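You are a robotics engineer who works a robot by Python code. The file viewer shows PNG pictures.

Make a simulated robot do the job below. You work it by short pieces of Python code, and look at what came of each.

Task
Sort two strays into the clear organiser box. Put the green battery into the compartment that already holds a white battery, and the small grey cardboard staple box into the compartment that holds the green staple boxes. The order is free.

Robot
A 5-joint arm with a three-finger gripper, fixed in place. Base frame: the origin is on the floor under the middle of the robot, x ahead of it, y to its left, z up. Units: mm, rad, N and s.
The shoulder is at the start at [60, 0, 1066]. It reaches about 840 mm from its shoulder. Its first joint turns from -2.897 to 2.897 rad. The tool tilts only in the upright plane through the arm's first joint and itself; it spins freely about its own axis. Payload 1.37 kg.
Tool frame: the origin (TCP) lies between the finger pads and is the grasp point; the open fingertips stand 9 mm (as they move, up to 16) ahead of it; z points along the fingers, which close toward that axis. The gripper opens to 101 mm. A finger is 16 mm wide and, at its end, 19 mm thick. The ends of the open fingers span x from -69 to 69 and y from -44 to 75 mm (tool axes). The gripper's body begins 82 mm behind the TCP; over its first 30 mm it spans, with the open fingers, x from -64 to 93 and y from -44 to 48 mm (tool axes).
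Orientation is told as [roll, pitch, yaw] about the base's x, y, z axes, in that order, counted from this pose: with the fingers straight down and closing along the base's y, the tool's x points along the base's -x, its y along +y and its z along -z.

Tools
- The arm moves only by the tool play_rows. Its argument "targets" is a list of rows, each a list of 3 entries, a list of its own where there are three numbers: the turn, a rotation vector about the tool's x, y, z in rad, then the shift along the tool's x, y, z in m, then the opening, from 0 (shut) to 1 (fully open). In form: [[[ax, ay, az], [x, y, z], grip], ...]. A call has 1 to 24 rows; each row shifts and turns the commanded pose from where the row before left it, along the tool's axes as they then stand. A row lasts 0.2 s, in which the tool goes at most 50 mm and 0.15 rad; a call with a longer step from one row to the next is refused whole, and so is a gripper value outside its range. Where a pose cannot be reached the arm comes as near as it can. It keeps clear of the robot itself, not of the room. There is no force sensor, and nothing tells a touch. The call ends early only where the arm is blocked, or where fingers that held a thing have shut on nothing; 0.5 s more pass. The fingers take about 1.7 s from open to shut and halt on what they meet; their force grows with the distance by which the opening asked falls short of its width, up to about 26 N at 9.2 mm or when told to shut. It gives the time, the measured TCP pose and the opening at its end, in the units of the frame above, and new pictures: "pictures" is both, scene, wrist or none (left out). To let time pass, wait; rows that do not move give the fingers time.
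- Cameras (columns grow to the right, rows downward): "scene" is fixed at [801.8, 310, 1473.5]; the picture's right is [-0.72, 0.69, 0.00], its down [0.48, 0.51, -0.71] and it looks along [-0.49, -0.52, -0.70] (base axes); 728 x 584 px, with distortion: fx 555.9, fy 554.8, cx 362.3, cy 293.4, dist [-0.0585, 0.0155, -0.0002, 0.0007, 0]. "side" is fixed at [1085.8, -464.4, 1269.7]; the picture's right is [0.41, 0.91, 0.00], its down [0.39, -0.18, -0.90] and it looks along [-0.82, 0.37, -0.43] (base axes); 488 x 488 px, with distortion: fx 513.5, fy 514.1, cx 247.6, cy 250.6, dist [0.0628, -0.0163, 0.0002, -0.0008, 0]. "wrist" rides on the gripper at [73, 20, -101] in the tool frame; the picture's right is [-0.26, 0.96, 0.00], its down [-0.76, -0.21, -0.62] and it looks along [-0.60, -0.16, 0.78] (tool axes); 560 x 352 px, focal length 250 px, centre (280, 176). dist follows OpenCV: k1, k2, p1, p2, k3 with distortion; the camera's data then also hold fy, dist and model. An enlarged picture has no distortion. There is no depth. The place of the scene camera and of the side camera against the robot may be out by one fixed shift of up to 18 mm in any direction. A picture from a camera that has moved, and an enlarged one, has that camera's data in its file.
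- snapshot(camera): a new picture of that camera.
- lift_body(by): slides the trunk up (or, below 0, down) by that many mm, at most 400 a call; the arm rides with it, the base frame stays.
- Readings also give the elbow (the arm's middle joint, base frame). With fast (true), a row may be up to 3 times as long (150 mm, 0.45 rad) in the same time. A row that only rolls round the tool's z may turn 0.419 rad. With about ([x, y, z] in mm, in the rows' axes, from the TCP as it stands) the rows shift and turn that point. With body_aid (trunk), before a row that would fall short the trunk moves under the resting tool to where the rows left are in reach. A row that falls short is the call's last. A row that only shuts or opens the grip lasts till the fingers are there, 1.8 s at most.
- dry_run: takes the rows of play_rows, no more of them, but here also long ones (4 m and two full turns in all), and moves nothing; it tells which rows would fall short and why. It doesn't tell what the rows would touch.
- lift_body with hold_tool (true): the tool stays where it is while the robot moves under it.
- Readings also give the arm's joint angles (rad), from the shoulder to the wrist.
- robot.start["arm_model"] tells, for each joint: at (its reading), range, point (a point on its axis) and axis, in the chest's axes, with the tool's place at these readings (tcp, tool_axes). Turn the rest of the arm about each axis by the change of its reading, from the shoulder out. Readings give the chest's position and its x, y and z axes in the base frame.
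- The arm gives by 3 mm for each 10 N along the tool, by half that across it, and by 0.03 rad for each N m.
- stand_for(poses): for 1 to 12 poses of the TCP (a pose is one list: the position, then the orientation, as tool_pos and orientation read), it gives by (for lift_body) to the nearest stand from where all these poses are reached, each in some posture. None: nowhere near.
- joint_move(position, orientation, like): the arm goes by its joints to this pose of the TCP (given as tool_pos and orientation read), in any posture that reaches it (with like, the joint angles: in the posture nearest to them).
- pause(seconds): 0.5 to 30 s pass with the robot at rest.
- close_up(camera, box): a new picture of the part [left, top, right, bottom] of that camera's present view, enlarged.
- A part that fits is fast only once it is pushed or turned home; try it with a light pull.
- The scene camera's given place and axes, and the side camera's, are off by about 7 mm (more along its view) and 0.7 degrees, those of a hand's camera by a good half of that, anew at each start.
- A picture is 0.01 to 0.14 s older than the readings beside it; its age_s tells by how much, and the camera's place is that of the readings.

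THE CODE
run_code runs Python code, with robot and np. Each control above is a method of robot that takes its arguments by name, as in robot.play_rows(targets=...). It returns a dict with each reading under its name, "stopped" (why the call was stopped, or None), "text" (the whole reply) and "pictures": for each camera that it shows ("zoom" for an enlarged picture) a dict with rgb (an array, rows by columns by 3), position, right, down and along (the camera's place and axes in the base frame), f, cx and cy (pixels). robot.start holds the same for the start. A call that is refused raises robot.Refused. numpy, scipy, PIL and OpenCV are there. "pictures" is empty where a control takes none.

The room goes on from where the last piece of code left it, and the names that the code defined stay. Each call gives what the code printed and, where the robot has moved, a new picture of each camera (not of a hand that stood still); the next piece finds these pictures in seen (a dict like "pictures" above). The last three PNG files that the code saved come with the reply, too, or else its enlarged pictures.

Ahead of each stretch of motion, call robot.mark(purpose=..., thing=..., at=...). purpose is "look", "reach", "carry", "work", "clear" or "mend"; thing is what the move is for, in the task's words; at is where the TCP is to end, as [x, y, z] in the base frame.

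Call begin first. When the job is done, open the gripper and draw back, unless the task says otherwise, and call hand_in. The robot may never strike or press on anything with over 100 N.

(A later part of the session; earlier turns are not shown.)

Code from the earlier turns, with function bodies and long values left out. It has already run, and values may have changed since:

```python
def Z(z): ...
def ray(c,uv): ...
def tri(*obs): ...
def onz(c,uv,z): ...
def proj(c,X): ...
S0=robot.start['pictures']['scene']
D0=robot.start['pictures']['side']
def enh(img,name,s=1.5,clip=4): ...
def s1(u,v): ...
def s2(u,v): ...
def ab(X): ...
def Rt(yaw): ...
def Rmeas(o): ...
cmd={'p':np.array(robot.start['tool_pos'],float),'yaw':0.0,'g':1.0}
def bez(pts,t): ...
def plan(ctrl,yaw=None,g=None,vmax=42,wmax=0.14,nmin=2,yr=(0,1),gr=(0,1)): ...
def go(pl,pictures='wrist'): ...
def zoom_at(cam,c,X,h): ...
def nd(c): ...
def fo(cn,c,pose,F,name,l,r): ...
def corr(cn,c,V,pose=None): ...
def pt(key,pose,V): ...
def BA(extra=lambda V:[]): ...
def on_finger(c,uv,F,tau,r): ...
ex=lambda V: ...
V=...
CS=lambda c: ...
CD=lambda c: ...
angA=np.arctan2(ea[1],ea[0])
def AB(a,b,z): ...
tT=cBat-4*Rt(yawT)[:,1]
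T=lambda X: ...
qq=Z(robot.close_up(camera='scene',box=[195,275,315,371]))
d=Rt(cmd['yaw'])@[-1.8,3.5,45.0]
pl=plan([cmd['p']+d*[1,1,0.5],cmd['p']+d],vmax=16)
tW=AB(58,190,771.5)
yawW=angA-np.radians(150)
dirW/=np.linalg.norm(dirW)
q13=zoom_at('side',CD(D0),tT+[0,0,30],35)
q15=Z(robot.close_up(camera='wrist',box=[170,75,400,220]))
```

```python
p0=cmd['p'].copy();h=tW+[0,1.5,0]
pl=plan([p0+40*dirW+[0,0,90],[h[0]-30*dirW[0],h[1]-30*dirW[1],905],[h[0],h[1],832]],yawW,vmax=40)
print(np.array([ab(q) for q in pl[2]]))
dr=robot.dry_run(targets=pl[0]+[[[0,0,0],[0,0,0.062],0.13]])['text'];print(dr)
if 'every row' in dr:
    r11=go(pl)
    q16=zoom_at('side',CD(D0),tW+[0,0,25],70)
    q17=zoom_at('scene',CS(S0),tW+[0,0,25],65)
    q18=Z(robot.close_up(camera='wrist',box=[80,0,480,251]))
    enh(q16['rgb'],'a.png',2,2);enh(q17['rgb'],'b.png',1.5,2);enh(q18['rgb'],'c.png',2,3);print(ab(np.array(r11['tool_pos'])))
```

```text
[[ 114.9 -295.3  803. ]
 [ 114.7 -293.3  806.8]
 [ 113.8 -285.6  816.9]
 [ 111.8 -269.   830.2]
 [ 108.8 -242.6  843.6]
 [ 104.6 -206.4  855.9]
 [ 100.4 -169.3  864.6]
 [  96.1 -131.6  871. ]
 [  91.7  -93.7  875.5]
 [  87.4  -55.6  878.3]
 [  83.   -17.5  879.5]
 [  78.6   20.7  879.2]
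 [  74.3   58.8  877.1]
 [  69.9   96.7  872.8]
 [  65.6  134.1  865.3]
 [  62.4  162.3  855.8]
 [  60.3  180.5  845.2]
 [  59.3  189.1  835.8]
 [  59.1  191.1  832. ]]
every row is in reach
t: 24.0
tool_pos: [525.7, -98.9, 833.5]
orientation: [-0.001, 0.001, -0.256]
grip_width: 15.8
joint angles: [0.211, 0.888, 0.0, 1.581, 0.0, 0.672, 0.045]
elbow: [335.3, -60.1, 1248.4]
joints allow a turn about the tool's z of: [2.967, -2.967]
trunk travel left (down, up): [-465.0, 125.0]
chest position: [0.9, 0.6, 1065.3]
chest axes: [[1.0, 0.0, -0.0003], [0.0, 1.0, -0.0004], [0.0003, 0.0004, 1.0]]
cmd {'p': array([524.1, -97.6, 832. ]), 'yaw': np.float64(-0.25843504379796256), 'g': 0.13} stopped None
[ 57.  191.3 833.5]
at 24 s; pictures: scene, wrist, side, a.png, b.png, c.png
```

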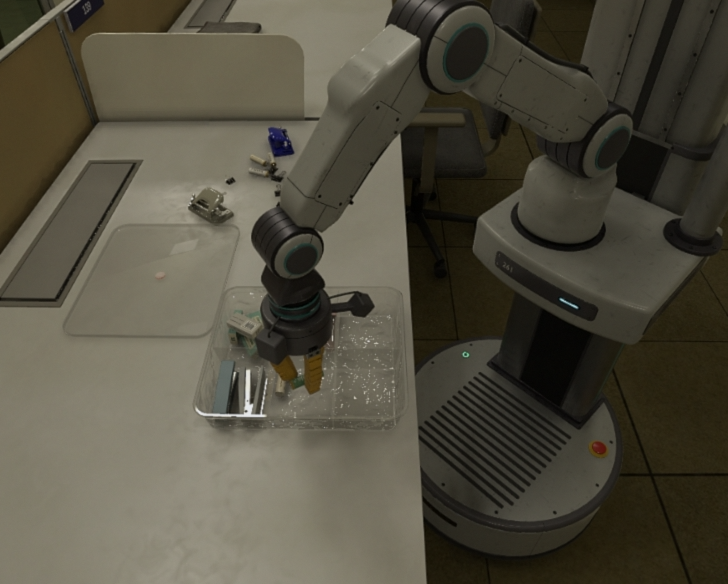

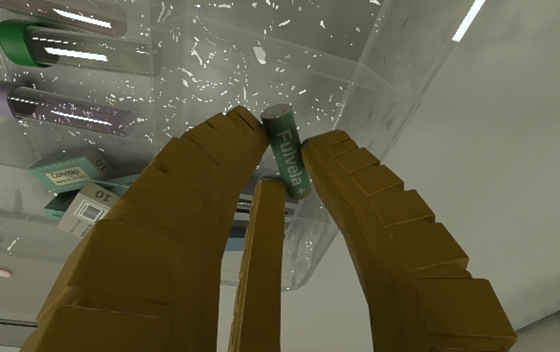

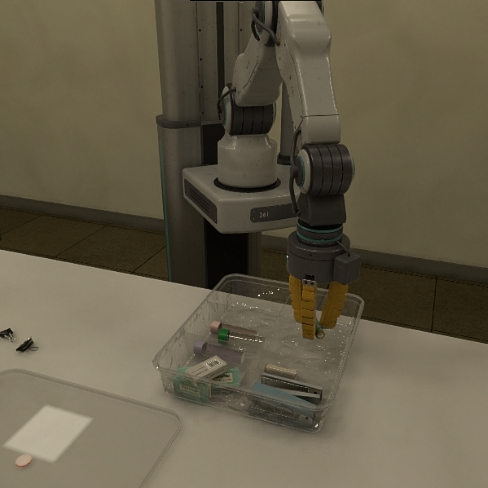

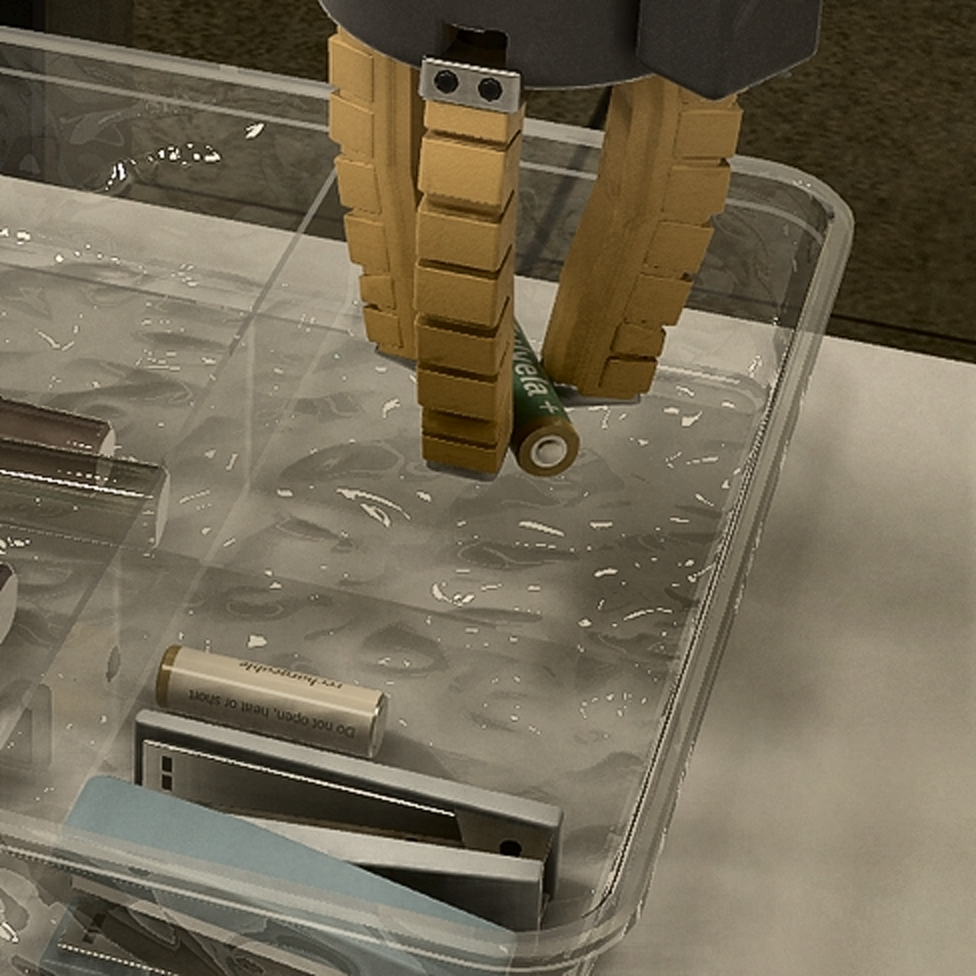

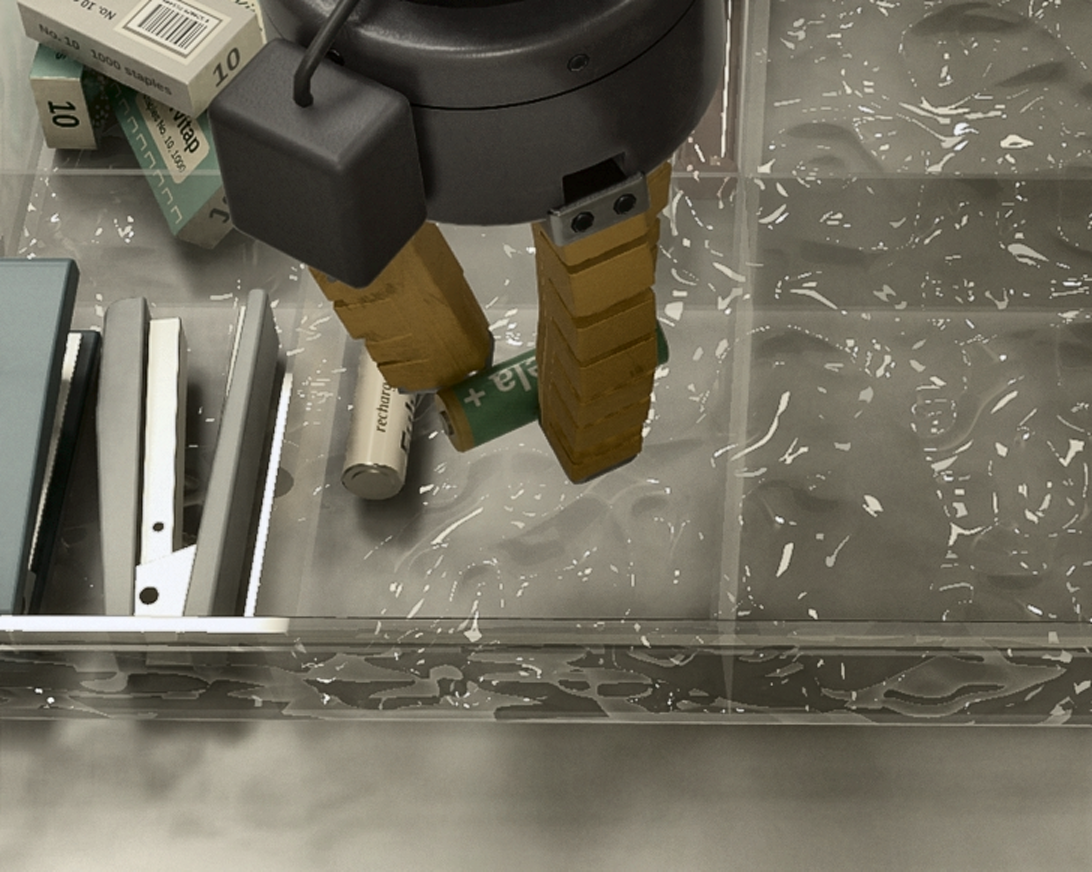

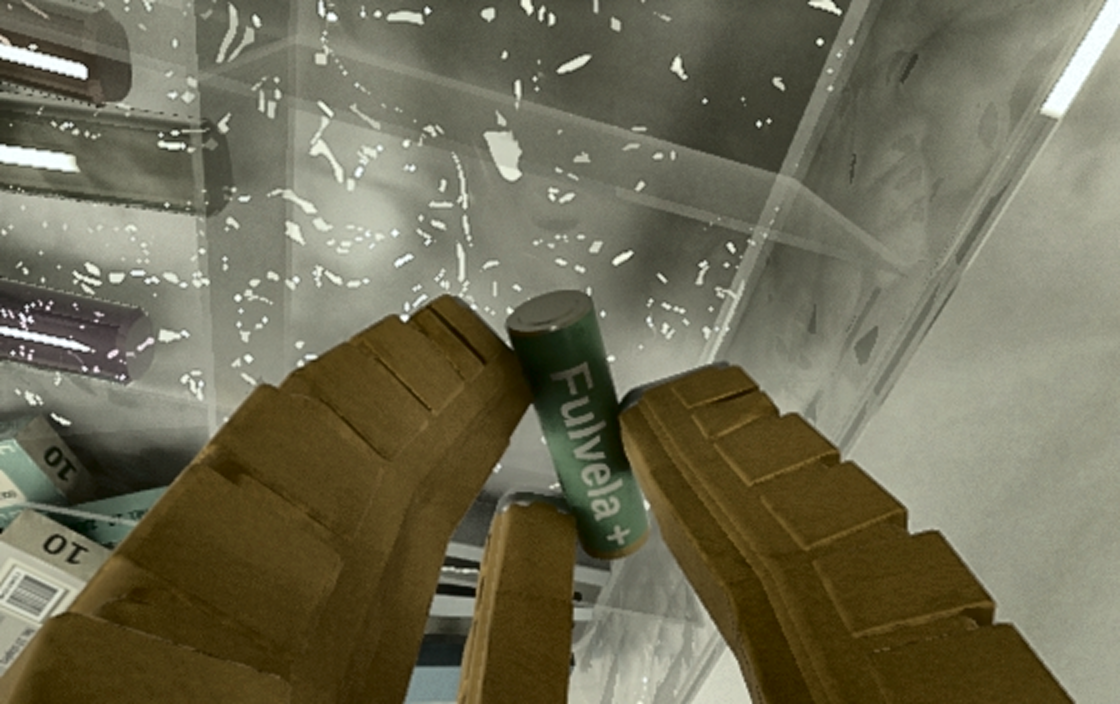

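```python
cw=corr('wrist',q18,V,r11)
X,e=tri((CS(q17),s1(444,426)),(CD(q16),s2(547,453)));print('nub',ab(X),e)
X,e=tri((CS(q17),s1(373,481)),(CD(q16),s2(380,726)));print('white -',ab(X),e)
for uv,z in [((910,272),805),((195,76),805),((790,178),755),((295,37),755)]: print(ab(onz(cw,s2(*uv),z)))
print('F3',ab(tri((CS(q17),s1(392,389)),(CD(q16),s2(495,478)))[0]))
```

```text
nub [ 38.6 206.2 823.3] [0.4, 0.4]
white - [ 13.4 178.7 762.7] [0.3, 0.3]
[ 95.1 244.7 805. ]
[ 95. 124. 805.]
[ 95.8 235.1 755. ]
[ 95.4 124.  755. ]
F3 [ 26.4 197.5 823.3]
at 24 s; pictures: none, as the robot has not moved
```

```python
r12=go(plan([cmd['p']+[0,0,-60.4]],vmax=17),None)
robot.mark(purpose='clear',thing='green battery',at=[float(x) for x in r12['tool_pos']])
r13=go(([[[0,0,0],[0,0,0],0.27]],{'g':0.27}))
q16=zoom_at('side',CD(D0),tW+[0,0,15],60)
q17=zoom_at('scene',CS(S0),tW+[0,0,15],60)
enh(q16['rgb'],'a.png',2,2);enh(q17['rgb'],'b.png',1.5,2);
```

```text
t: 25.4
tool_pos: [523.7, -99.7, 771.3]
orientation: [-0.001, 0.0, -0.256]
grip_width: 15.8
joint angles: [0.213, 1.021, 0.0, 1.567, 0.0, 0.552, 0.044]
elbow: [356.4, -62.5, 1211.1]
joints allow a turn about the tool's z of: [2.967, -2.967]
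trunk travel left (down, up): [-465.0, 125.0]
chest position: [0.9, 0.6, 1065.3]
chest axes: [[1.0, 0.0, -0.0003], [0.0, 1.0, -0.0004], [0.0003, 0.0004, 1.0]]
cmd {'p': array([524.1, -97.6, 771.6]), 'yaw': np.float64(-0.25843504379796256), 'g': 0.13} stopped None
t: 26.2
tool_pos: [522.8, -99.9, 770.6]
orientation: [-0.001, 0.0, -0.256]
grip_width: 27.2
joint angles: [0.215, 1.021, 0.0, 1.571, 0.0, 0.55, 0.042]
elbow: [356.4, -62.5, 1211.1]
joints allow a turn about the tool's z of: [2.967, -2.967]
trunk travel left (down, up): [-465.0, 125.0]
chest position: [0.9, 0.6, 1065.3]
chest axes: [[1.0, 0.0, -0.0003], [0.0, 1.0, -0.0004], [0.0003, 0.0004, 1.0]]
cmd {'p': array([524.1, -97.6, 771.6]), 'yaw': np.float64(-0.25843504379796256), 'g': 0.27} stopped None
at 26 s; pictures: scene, wrist, side, a.png, b.png
```

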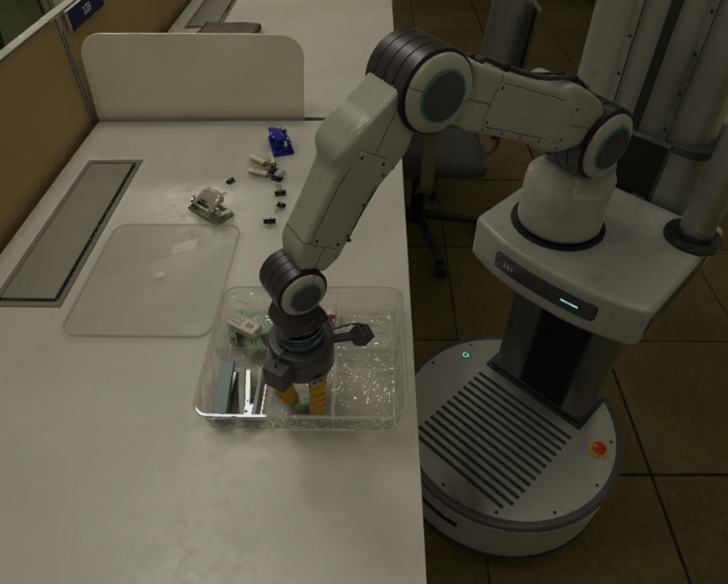

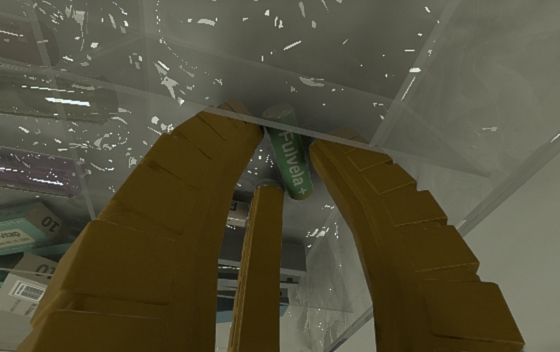

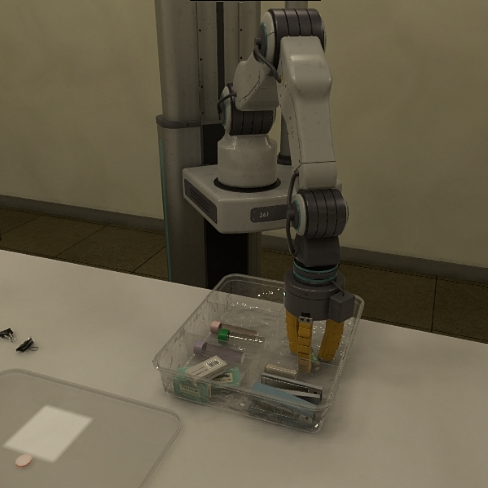

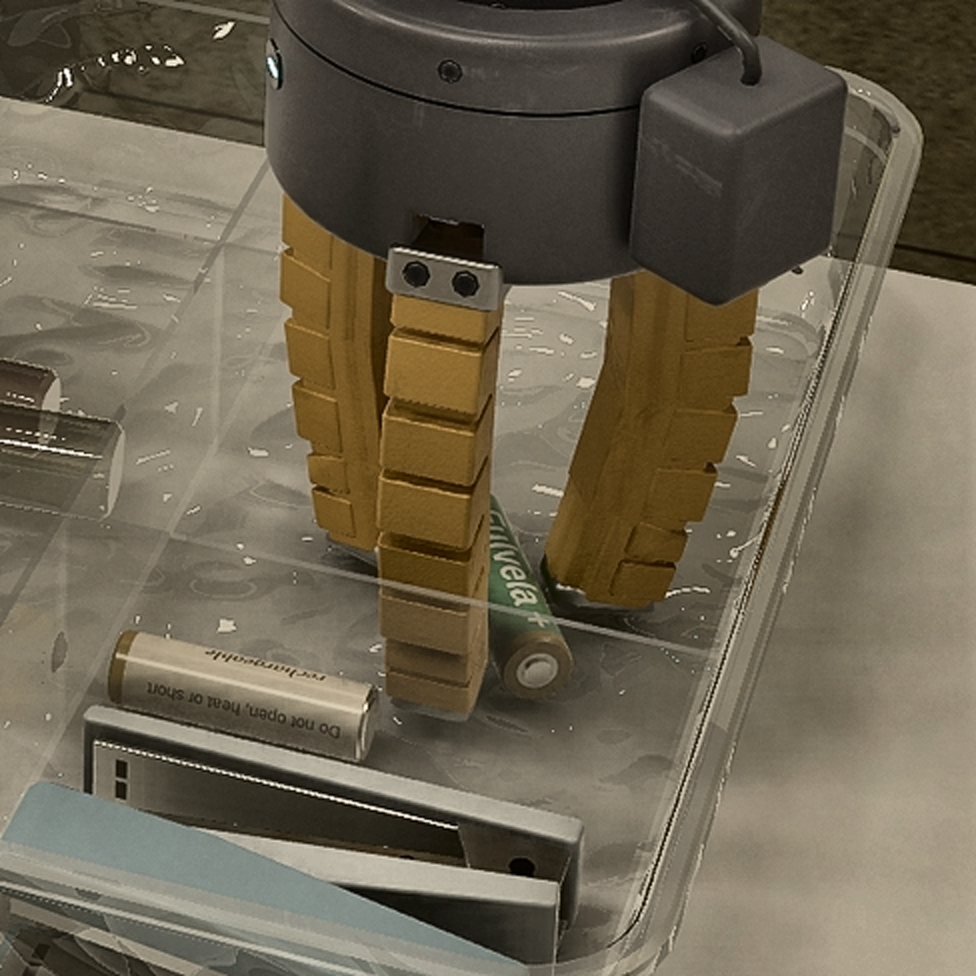

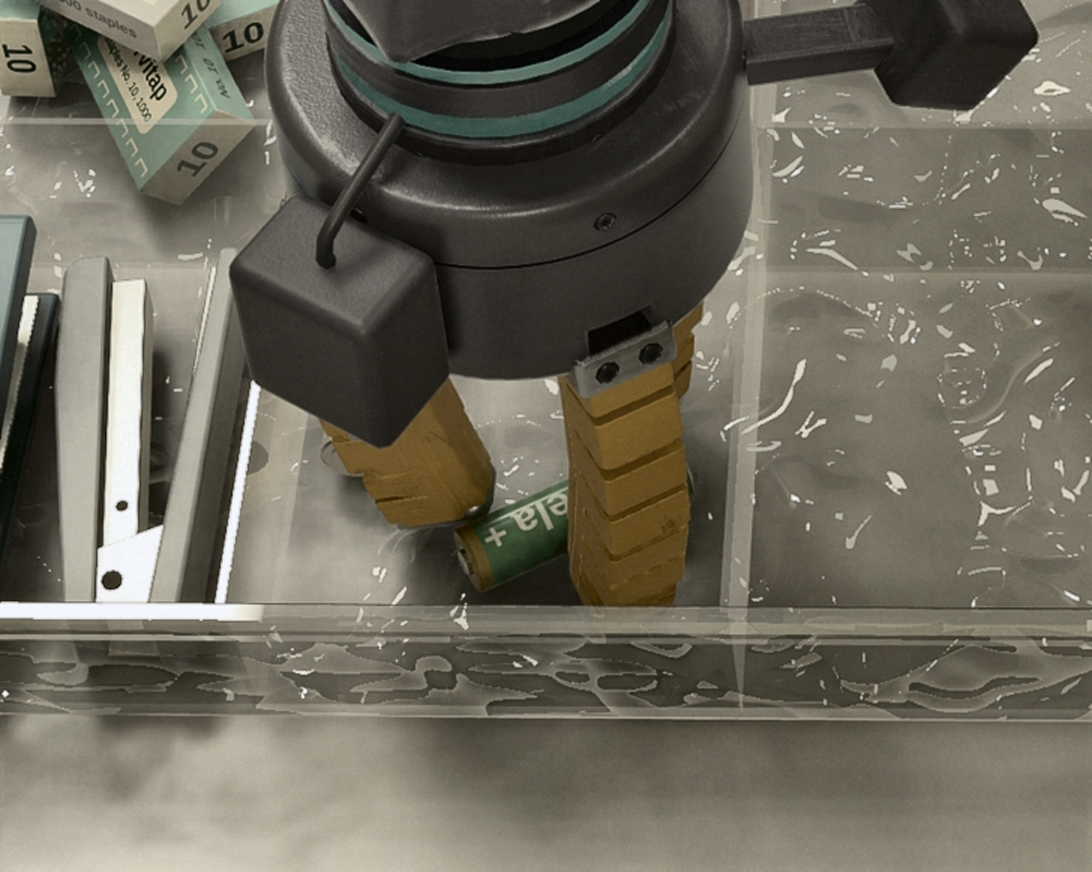

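```python
p0=cmd['p'].copy();end=p0+[-45,35,215]
pl=plan([p0+[0,0,90],p0+[0,0,160],end],g=1.0,vmax=32,gr=(0.33,0.9))
print(np.array([ab(q) for q in pl[2]]),[round(r[2],2) for r in pl[0]])
robot.mark(purpose='clear',thing='green battery',at=[float(x) for x in end])
r14=go(pl)
f1=Z(robot.close_up(camera='scene',box=[180,270,420,440]))
f2=Z(robot.close_up(camera='side',box=[140,260,380,440]))
f3=Z(robot.close_up(camera='side',box=[145,315,275,445]))
```

```text
[[ 59.1 191.1 771.6]
 [ 59.1 191.1 777.6]
 [ 59.1 191.1 795.8]
 [ 59.6 191.  826. ]
 [ 61.2 190.8 856.1]
 [ 65.  190.3 886.1]
 [ 72.  189.5 915.4]
 [ 83.4 188.1 943.3]
 [ 99.6 186.1 968.7]
 [111.4 184.7 982.3]
 [115.6 184.2 986.6]] [0.27, 0.27, 0.27, 0.32, 0.49, 0.66, 0.82, 0.99, 1.0, 1.0]
t: 28.7
tool_pos: [478.6, -63.0, 987.5]
orientation: [0.0, -0.001, -0.258]
grip_width: 98.2
joint angles: [0.152, 0.489, 0.0, 1.703, 0.0, 0.948, 0.105]
elbow: [248.3, -28.3, 1348.3]
joints allow a turn about the tool's z of: [2.793, -2.967]
trunk travel left (down, up): [-465.0, 125.0]
chest position: [0.7, 0.8, 1065.3]
chest axes: [[1.0, 0.0, 0.0], [0.0, 1.0, -0.0005], [0.0, 0.0005, 1.0]]
cmd {'p': array([479.1, -62.6, 986.6]), 'yaw': np.float64(-0.25843504379796256), 'g': 1.0} stopped None
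at 29 s; pictures: scene, wrist, side, 080_zoom.png, 081_zoom.png, 082_zoom.png
```

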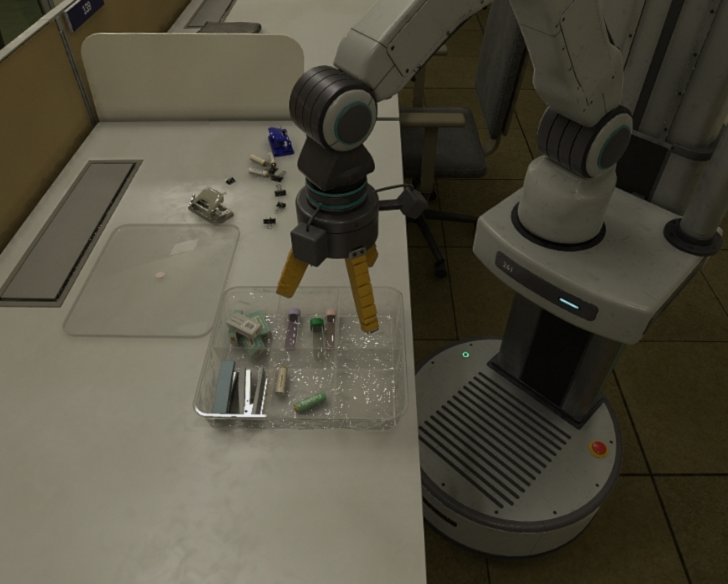

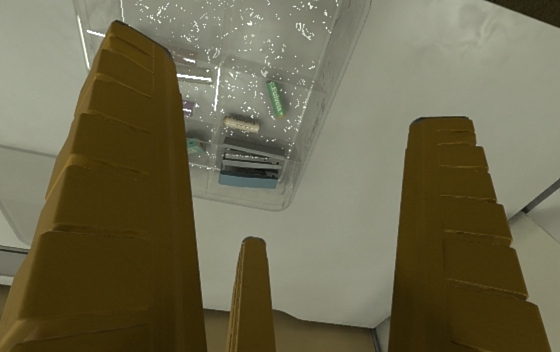

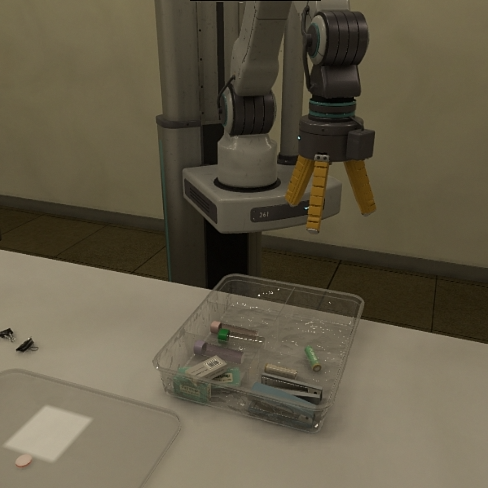

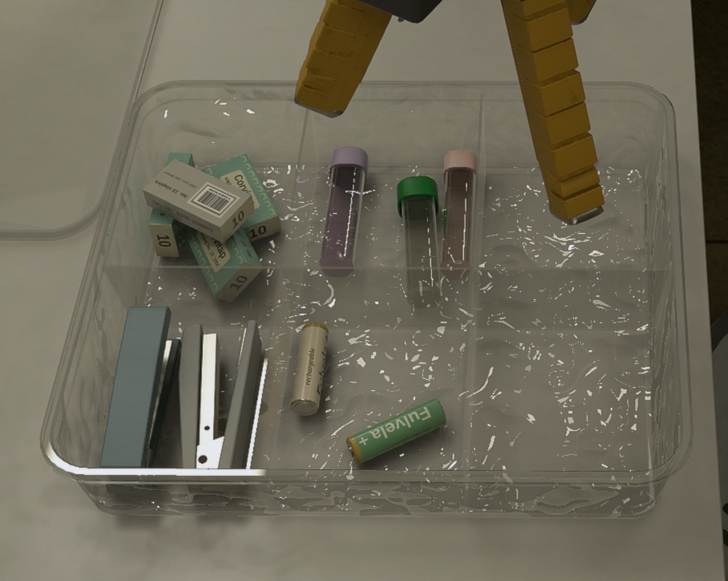

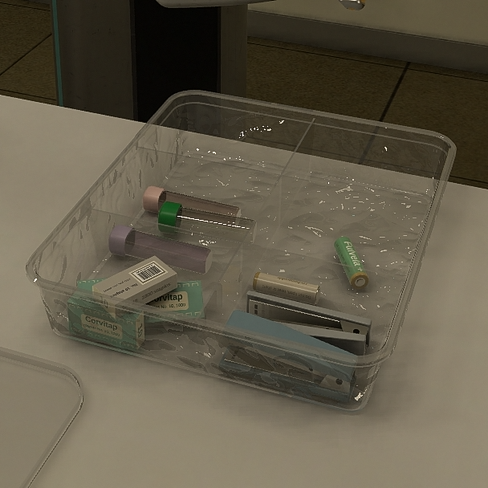

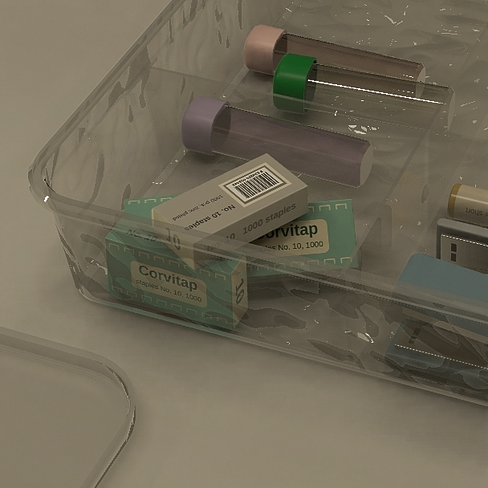

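```python
for n,a,b in [('A',(252,223),(152,210)),('C',(347,358),(306,184)),('D',(410,290),(263,154))]:
    X,e=tri((CS(qq),a),(CD(f3),b));print(n,ab(X),e)
print('battery nub',ab(tri((CS(f1),(350,452)),(CD(f2),(359,282)))[0]))
```

```text
A [-72.1  37.5 795. ] [0.1, 0.1]
C [-38.   86.8 795.7] [0.2, 0.2]
D [-24.9  62.5 795. ] [0.4, 0.4]
battery nub [ 39.1 204.  762.6]
at 29 s; pictures: none, as the robot has not moved
```

Request:
hand_in()

```text
Handed in.
```

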